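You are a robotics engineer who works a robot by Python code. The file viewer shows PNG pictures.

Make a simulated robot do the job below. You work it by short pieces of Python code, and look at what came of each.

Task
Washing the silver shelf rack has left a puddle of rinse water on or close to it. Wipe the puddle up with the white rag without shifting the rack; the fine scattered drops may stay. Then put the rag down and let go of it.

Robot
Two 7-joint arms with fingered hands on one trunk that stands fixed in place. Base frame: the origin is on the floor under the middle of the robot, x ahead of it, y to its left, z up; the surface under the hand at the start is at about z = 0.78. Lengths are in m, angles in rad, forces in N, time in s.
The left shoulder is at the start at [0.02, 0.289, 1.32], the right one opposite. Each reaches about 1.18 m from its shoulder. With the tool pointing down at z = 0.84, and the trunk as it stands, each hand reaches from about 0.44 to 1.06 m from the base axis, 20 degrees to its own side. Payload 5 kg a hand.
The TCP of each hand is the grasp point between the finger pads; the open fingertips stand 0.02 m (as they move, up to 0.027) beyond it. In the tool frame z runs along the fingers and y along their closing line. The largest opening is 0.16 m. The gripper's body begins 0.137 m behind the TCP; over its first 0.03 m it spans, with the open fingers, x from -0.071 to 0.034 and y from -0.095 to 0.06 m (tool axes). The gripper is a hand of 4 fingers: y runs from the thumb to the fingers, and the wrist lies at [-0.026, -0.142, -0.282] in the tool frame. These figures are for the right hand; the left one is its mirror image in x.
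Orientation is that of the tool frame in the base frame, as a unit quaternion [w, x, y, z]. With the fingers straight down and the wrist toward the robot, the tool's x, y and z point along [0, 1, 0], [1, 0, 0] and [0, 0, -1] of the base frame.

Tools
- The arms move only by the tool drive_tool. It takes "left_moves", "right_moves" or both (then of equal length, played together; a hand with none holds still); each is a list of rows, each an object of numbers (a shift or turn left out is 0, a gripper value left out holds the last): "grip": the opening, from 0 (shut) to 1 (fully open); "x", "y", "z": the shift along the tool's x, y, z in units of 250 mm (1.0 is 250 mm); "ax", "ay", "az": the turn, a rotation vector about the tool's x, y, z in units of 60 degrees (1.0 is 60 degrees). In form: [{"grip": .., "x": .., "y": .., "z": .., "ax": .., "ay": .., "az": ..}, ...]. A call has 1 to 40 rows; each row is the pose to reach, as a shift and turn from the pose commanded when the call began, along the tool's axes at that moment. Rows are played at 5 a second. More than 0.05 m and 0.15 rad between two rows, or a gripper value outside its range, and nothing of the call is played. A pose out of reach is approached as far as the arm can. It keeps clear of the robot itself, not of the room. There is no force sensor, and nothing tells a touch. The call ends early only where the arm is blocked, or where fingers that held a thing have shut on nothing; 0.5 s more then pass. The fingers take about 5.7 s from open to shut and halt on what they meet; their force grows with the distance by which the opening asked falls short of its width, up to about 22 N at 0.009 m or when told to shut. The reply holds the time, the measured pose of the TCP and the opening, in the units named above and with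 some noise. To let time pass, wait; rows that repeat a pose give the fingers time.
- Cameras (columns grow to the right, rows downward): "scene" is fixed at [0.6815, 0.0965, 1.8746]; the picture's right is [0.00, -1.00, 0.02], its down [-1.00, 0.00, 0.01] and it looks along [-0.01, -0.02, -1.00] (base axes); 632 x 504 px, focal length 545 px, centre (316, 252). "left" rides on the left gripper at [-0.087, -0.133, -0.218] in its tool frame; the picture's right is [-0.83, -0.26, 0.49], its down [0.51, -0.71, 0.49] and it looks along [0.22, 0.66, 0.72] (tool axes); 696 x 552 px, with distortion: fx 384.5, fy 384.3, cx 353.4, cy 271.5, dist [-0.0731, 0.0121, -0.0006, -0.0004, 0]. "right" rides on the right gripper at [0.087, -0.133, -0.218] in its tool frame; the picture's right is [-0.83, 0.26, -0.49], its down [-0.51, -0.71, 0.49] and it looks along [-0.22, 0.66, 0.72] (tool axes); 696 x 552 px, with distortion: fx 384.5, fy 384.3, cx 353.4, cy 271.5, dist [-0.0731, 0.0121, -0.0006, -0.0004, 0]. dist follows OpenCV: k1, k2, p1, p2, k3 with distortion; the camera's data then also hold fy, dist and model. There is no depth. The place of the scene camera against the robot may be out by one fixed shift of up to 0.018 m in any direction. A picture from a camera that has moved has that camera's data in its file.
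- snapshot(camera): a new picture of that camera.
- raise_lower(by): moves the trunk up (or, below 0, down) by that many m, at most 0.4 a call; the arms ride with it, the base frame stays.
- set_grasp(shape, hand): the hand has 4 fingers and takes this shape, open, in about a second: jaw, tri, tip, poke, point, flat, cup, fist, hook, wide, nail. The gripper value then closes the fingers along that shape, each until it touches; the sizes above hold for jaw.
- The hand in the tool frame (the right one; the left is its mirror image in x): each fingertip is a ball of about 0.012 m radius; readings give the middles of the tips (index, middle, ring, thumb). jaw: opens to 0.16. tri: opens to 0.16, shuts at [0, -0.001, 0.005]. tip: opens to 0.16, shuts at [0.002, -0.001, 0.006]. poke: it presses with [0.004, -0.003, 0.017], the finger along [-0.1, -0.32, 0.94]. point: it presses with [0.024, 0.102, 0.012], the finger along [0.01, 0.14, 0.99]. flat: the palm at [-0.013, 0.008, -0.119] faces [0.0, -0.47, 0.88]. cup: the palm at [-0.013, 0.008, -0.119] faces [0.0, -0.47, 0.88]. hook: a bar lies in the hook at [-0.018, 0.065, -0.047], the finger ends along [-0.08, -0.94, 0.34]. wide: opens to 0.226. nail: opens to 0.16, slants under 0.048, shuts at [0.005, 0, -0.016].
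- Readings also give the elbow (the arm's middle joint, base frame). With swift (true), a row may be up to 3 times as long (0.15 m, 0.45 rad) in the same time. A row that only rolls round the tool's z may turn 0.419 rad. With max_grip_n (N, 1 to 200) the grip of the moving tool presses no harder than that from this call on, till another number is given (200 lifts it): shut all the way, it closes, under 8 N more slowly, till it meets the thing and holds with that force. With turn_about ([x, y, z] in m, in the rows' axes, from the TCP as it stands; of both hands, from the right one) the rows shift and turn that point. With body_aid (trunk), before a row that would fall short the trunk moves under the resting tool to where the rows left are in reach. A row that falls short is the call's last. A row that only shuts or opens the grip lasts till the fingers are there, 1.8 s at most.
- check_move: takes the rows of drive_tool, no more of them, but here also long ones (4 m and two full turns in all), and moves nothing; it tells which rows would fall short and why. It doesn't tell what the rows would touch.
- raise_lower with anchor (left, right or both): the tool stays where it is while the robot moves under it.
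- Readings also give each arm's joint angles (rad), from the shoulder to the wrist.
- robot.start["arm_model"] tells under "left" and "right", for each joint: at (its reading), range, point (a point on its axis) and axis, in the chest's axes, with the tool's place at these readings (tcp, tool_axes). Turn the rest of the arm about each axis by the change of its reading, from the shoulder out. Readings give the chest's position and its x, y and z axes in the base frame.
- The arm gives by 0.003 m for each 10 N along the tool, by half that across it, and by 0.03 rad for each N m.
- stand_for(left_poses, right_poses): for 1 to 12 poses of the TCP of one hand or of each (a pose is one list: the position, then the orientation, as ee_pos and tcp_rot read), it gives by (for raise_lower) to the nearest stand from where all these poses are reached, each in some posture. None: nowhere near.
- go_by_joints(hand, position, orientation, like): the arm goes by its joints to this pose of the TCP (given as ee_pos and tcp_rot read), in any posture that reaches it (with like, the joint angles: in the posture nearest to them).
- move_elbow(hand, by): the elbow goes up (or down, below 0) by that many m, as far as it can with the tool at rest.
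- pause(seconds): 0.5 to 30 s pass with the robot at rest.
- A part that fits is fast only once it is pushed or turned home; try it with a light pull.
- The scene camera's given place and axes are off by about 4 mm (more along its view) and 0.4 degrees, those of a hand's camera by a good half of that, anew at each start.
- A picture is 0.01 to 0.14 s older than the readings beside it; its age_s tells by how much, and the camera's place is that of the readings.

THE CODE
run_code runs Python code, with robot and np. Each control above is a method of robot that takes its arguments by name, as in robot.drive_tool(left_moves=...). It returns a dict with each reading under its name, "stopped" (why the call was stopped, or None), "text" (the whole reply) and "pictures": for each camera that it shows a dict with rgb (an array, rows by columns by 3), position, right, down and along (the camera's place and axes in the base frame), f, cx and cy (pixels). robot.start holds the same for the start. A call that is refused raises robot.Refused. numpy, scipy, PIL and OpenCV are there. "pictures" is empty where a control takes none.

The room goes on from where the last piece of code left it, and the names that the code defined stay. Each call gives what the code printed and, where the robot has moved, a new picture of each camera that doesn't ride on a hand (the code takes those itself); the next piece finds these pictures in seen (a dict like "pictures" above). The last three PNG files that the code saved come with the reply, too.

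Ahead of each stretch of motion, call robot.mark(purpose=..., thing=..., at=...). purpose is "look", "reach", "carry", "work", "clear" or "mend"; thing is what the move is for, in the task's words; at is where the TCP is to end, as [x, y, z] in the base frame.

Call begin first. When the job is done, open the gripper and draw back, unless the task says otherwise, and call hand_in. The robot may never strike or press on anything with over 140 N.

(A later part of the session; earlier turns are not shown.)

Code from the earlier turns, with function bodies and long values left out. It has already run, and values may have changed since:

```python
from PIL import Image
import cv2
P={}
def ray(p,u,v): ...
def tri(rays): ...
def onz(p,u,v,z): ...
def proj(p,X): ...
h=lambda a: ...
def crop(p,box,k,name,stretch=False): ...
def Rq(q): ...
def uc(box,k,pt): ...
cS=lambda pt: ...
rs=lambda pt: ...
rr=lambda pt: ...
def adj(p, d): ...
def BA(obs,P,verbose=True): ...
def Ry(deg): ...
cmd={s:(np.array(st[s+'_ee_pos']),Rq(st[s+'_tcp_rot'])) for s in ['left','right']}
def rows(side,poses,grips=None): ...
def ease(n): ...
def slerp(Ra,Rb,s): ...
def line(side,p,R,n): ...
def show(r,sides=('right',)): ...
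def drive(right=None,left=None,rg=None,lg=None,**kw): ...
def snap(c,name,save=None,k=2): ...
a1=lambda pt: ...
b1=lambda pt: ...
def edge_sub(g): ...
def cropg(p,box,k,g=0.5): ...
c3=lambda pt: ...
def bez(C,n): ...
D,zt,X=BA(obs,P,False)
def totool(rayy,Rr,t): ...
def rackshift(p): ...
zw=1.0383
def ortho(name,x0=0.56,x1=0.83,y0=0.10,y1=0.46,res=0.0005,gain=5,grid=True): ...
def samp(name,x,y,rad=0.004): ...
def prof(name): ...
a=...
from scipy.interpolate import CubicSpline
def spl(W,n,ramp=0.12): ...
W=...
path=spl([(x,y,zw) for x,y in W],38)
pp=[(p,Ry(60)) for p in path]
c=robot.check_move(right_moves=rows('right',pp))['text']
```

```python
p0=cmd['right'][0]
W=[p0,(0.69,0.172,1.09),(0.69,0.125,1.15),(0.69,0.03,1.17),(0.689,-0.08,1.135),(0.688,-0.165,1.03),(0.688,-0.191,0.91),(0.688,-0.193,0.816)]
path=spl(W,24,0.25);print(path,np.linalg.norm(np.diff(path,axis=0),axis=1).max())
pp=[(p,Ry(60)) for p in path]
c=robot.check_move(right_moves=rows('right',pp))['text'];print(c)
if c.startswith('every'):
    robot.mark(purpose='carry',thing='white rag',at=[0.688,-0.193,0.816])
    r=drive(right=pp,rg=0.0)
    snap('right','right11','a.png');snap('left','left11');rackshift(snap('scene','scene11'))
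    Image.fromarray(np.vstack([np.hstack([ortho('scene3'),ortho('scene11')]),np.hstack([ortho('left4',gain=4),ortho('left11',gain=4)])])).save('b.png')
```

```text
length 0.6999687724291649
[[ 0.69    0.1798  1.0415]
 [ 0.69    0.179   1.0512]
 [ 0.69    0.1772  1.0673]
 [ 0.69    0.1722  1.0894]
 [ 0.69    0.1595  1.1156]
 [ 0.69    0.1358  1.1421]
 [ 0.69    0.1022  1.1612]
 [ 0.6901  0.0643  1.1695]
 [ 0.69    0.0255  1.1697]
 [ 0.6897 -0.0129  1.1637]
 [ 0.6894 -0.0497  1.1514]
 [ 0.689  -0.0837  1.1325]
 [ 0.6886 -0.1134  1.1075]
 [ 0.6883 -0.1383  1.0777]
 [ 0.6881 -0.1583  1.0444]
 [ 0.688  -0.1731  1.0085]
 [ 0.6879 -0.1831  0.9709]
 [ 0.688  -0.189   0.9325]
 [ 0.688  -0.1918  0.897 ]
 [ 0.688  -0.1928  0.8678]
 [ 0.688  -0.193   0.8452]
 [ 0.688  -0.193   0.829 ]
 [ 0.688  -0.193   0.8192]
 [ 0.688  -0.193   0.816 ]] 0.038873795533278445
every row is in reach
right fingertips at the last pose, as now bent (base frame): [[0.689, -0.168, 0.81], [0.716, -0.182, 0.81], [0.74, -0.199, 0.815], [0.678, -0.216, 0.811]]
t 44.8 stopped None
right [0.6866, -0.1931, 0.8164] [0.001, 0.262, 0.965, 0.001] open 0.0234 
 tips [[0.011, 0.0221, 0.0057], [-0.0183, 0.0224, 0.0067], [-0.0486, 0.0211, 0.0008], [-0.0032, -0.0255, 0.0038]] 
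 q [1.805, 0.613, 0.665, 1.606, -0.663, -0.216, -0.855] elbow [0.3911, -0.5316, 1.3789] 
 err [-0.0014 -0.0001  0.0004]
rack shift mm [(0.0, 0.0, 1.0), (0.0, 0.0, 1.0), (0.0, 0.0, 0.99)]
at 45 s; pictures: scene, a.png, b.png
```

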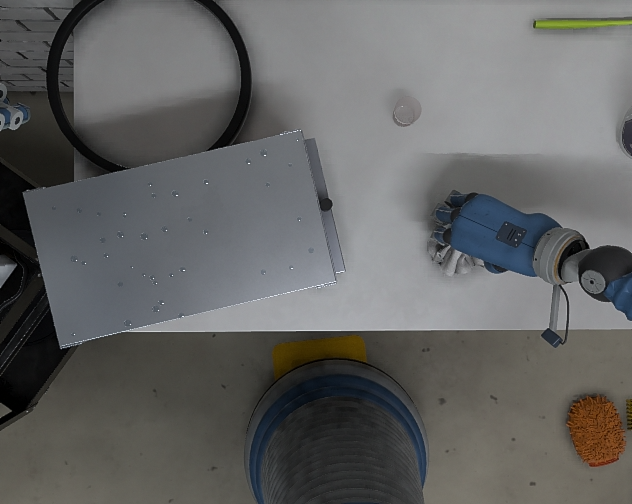

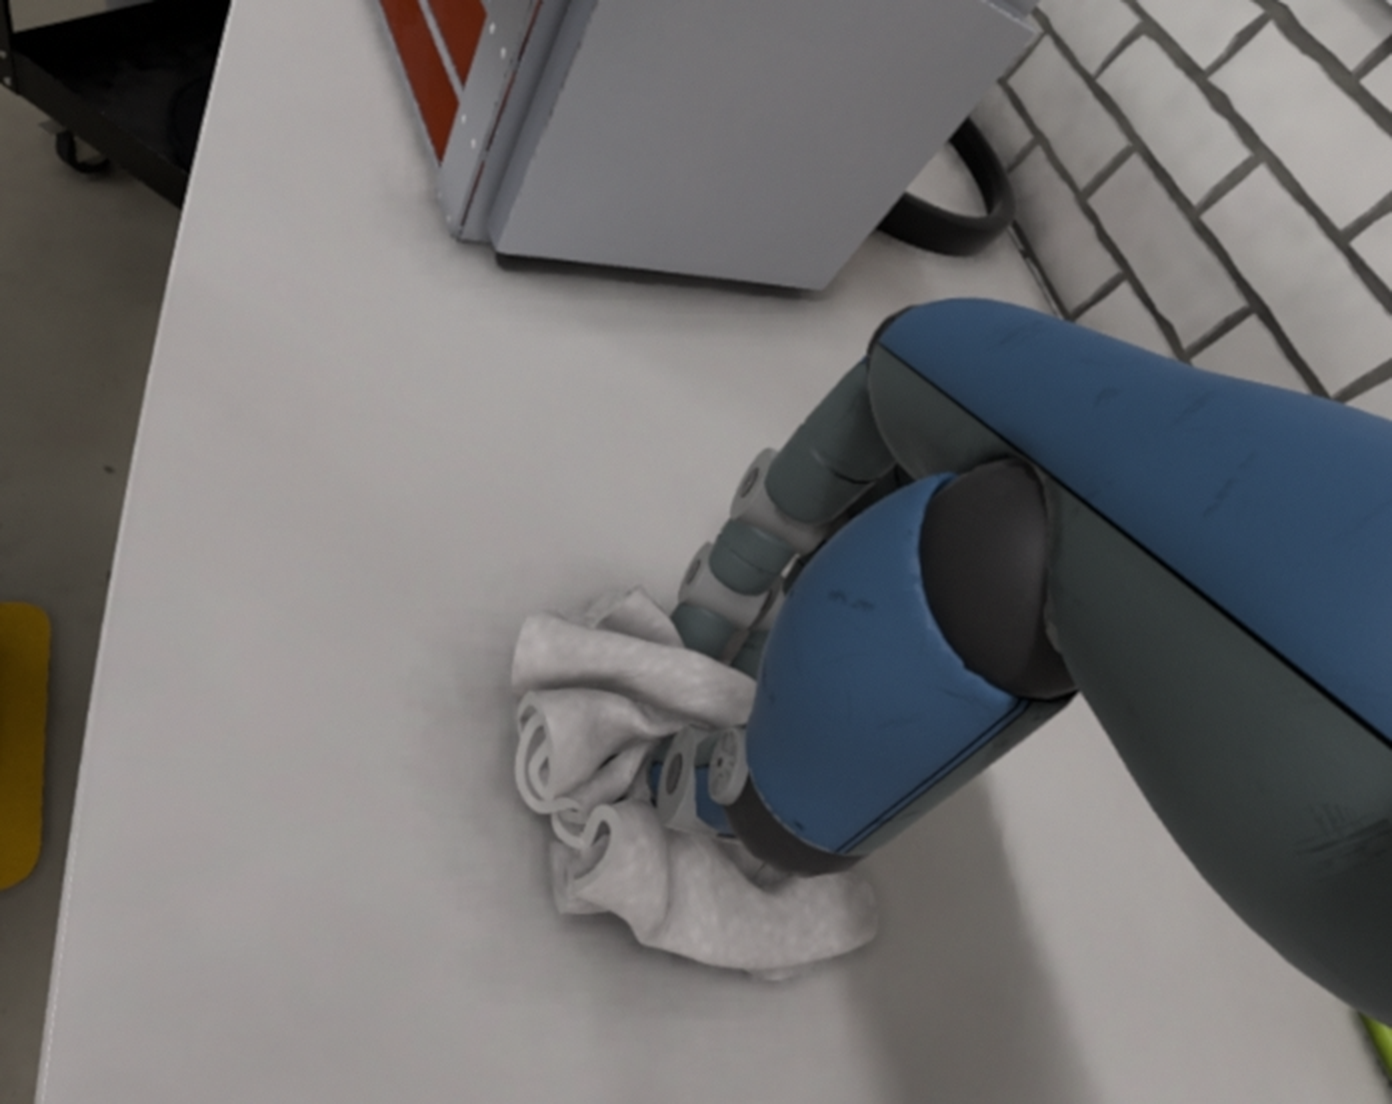

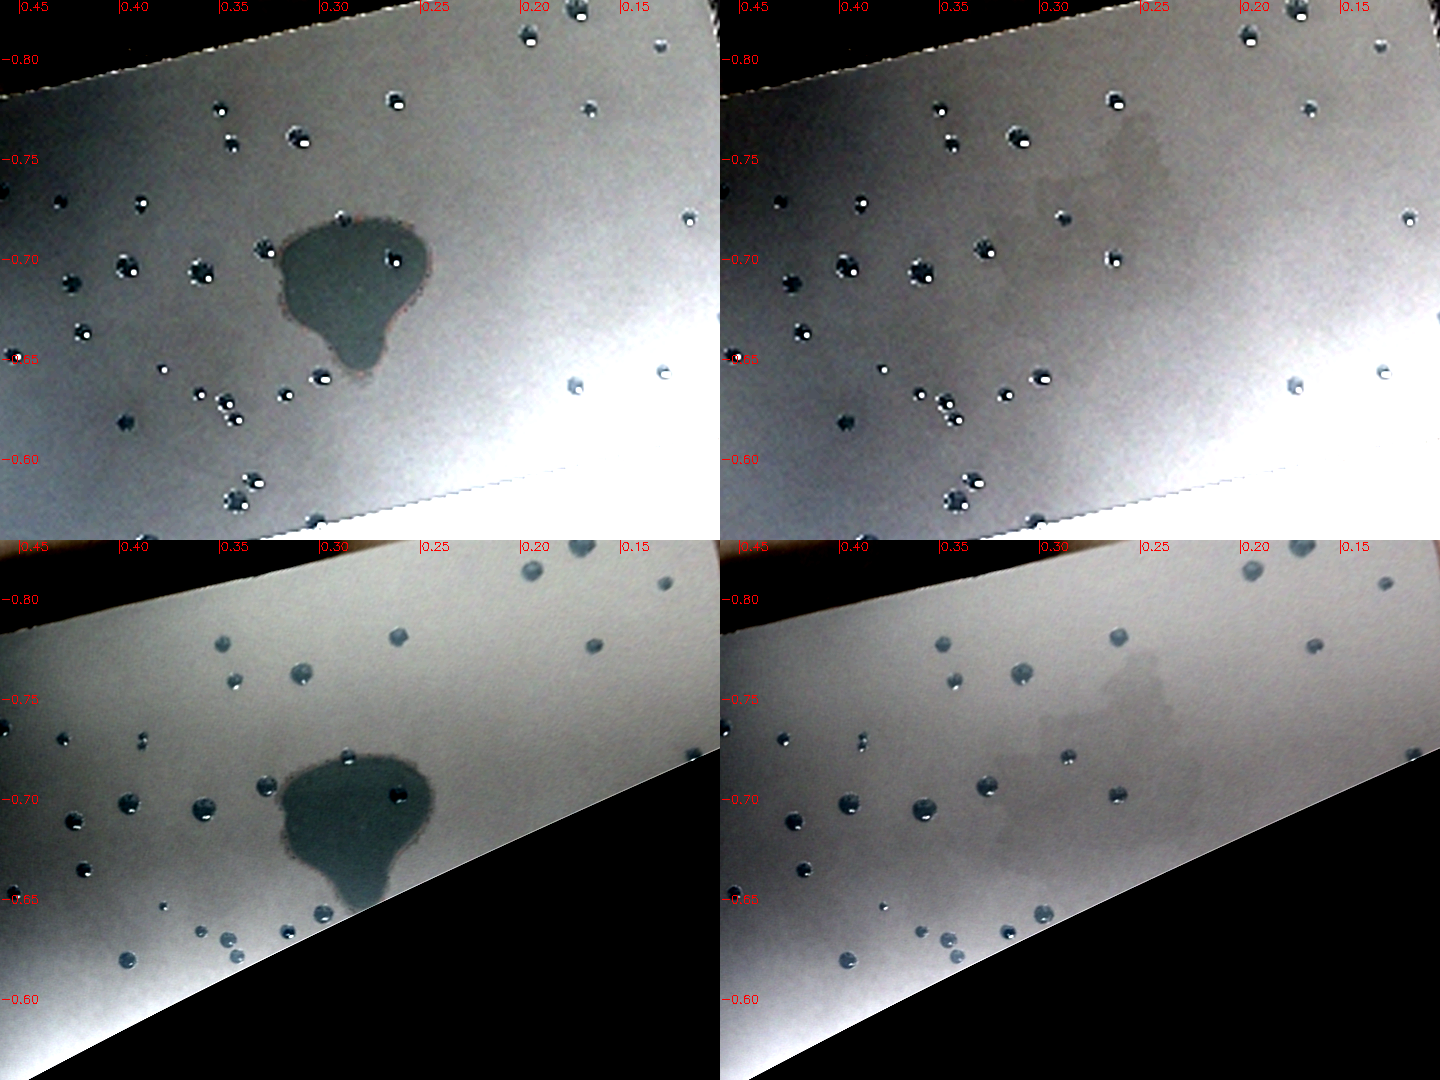

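```python
robot.mark(purpose='clear',thing='white rag',at=[0.688,-0.193,1.03])
pp=[cmd['right']]+line('right',(0.688,-0.193,1.03),Ry(60),12)
g=np.r_[0.45,np.linspace(0.49,0.87,12)]
r=drive(right=pp,rg=g)
snap('right','right12','a.png');snap('left','left12');rackshift(snap('scene','scene12'))
Image.fromarray(np.hstack([ortho('scene12'),ortho('left12',gain=4)])).save('b.png')
```

```text
t 48.4 stopped None
right [0.6863, -0.1933, 1.0296] [0.001, 0.262, 0.965, 0.001] open 0.139 
 tips [[0.0101, 0.0819, 0.0069], [-0.0199, 0.081, 0.0058], [-0.0494, 0.0816, -0.0009], [0.0, -0.0831, 0.0053]] 
 q [2.218, 0.642, 0.602, 1.74, -0.595, -0.433, -0.724] elbow [0.3342, -0.5413, 1.5213] 
 err [-0.0017 -0.0003 -0.0004]
rack shift mm [(0.0, 0.0, 1.0), (0.0, 0.0, 1.0), (0.0, 0.0, 0.99)]
at 48 s; pictures: scene, a.png, b.png
```

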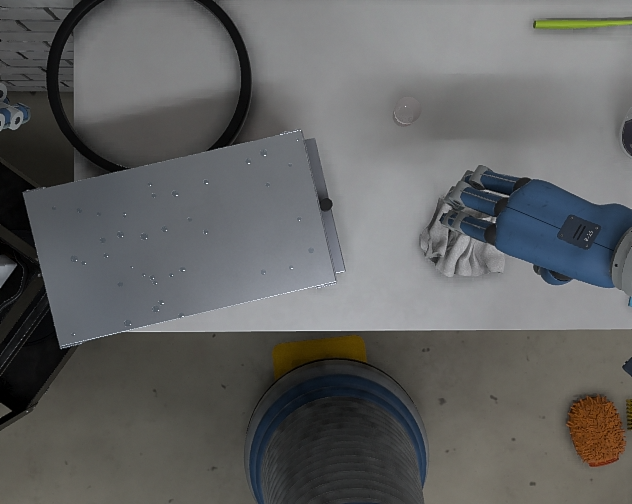

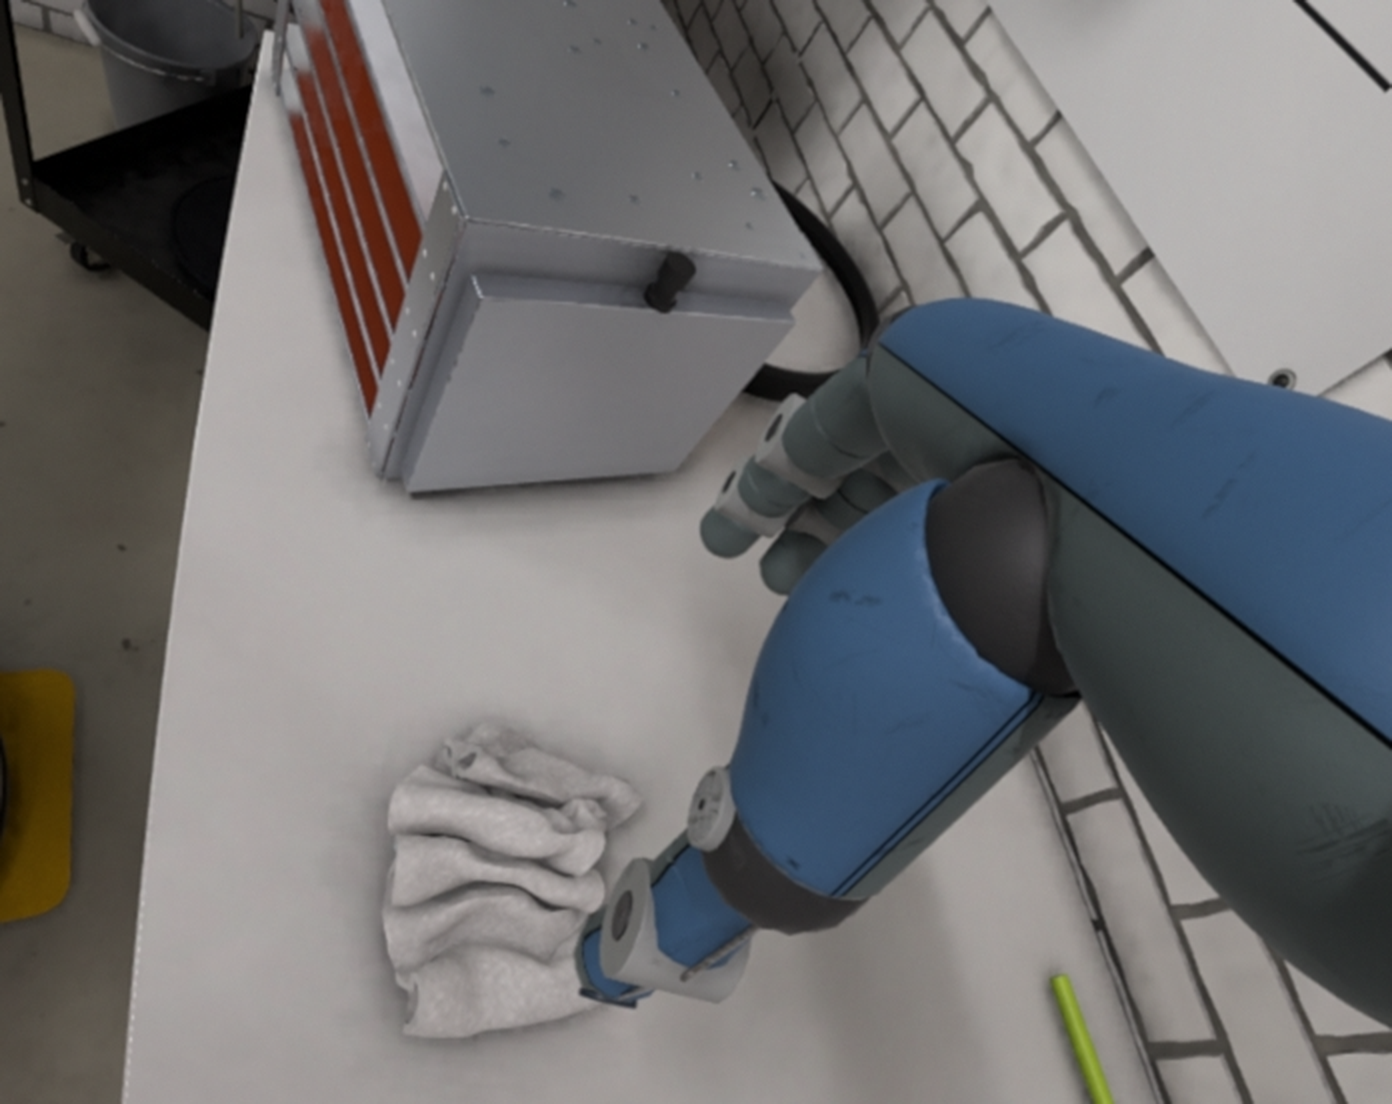

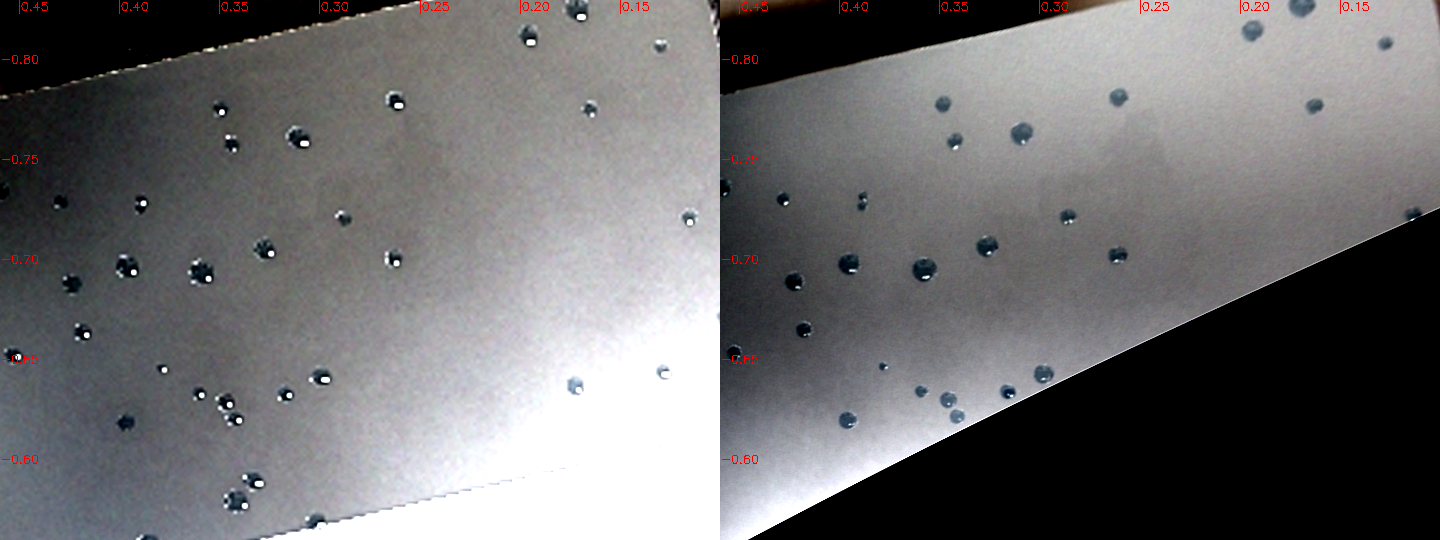

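Request:
hand_in()

```text
Handed in.
```

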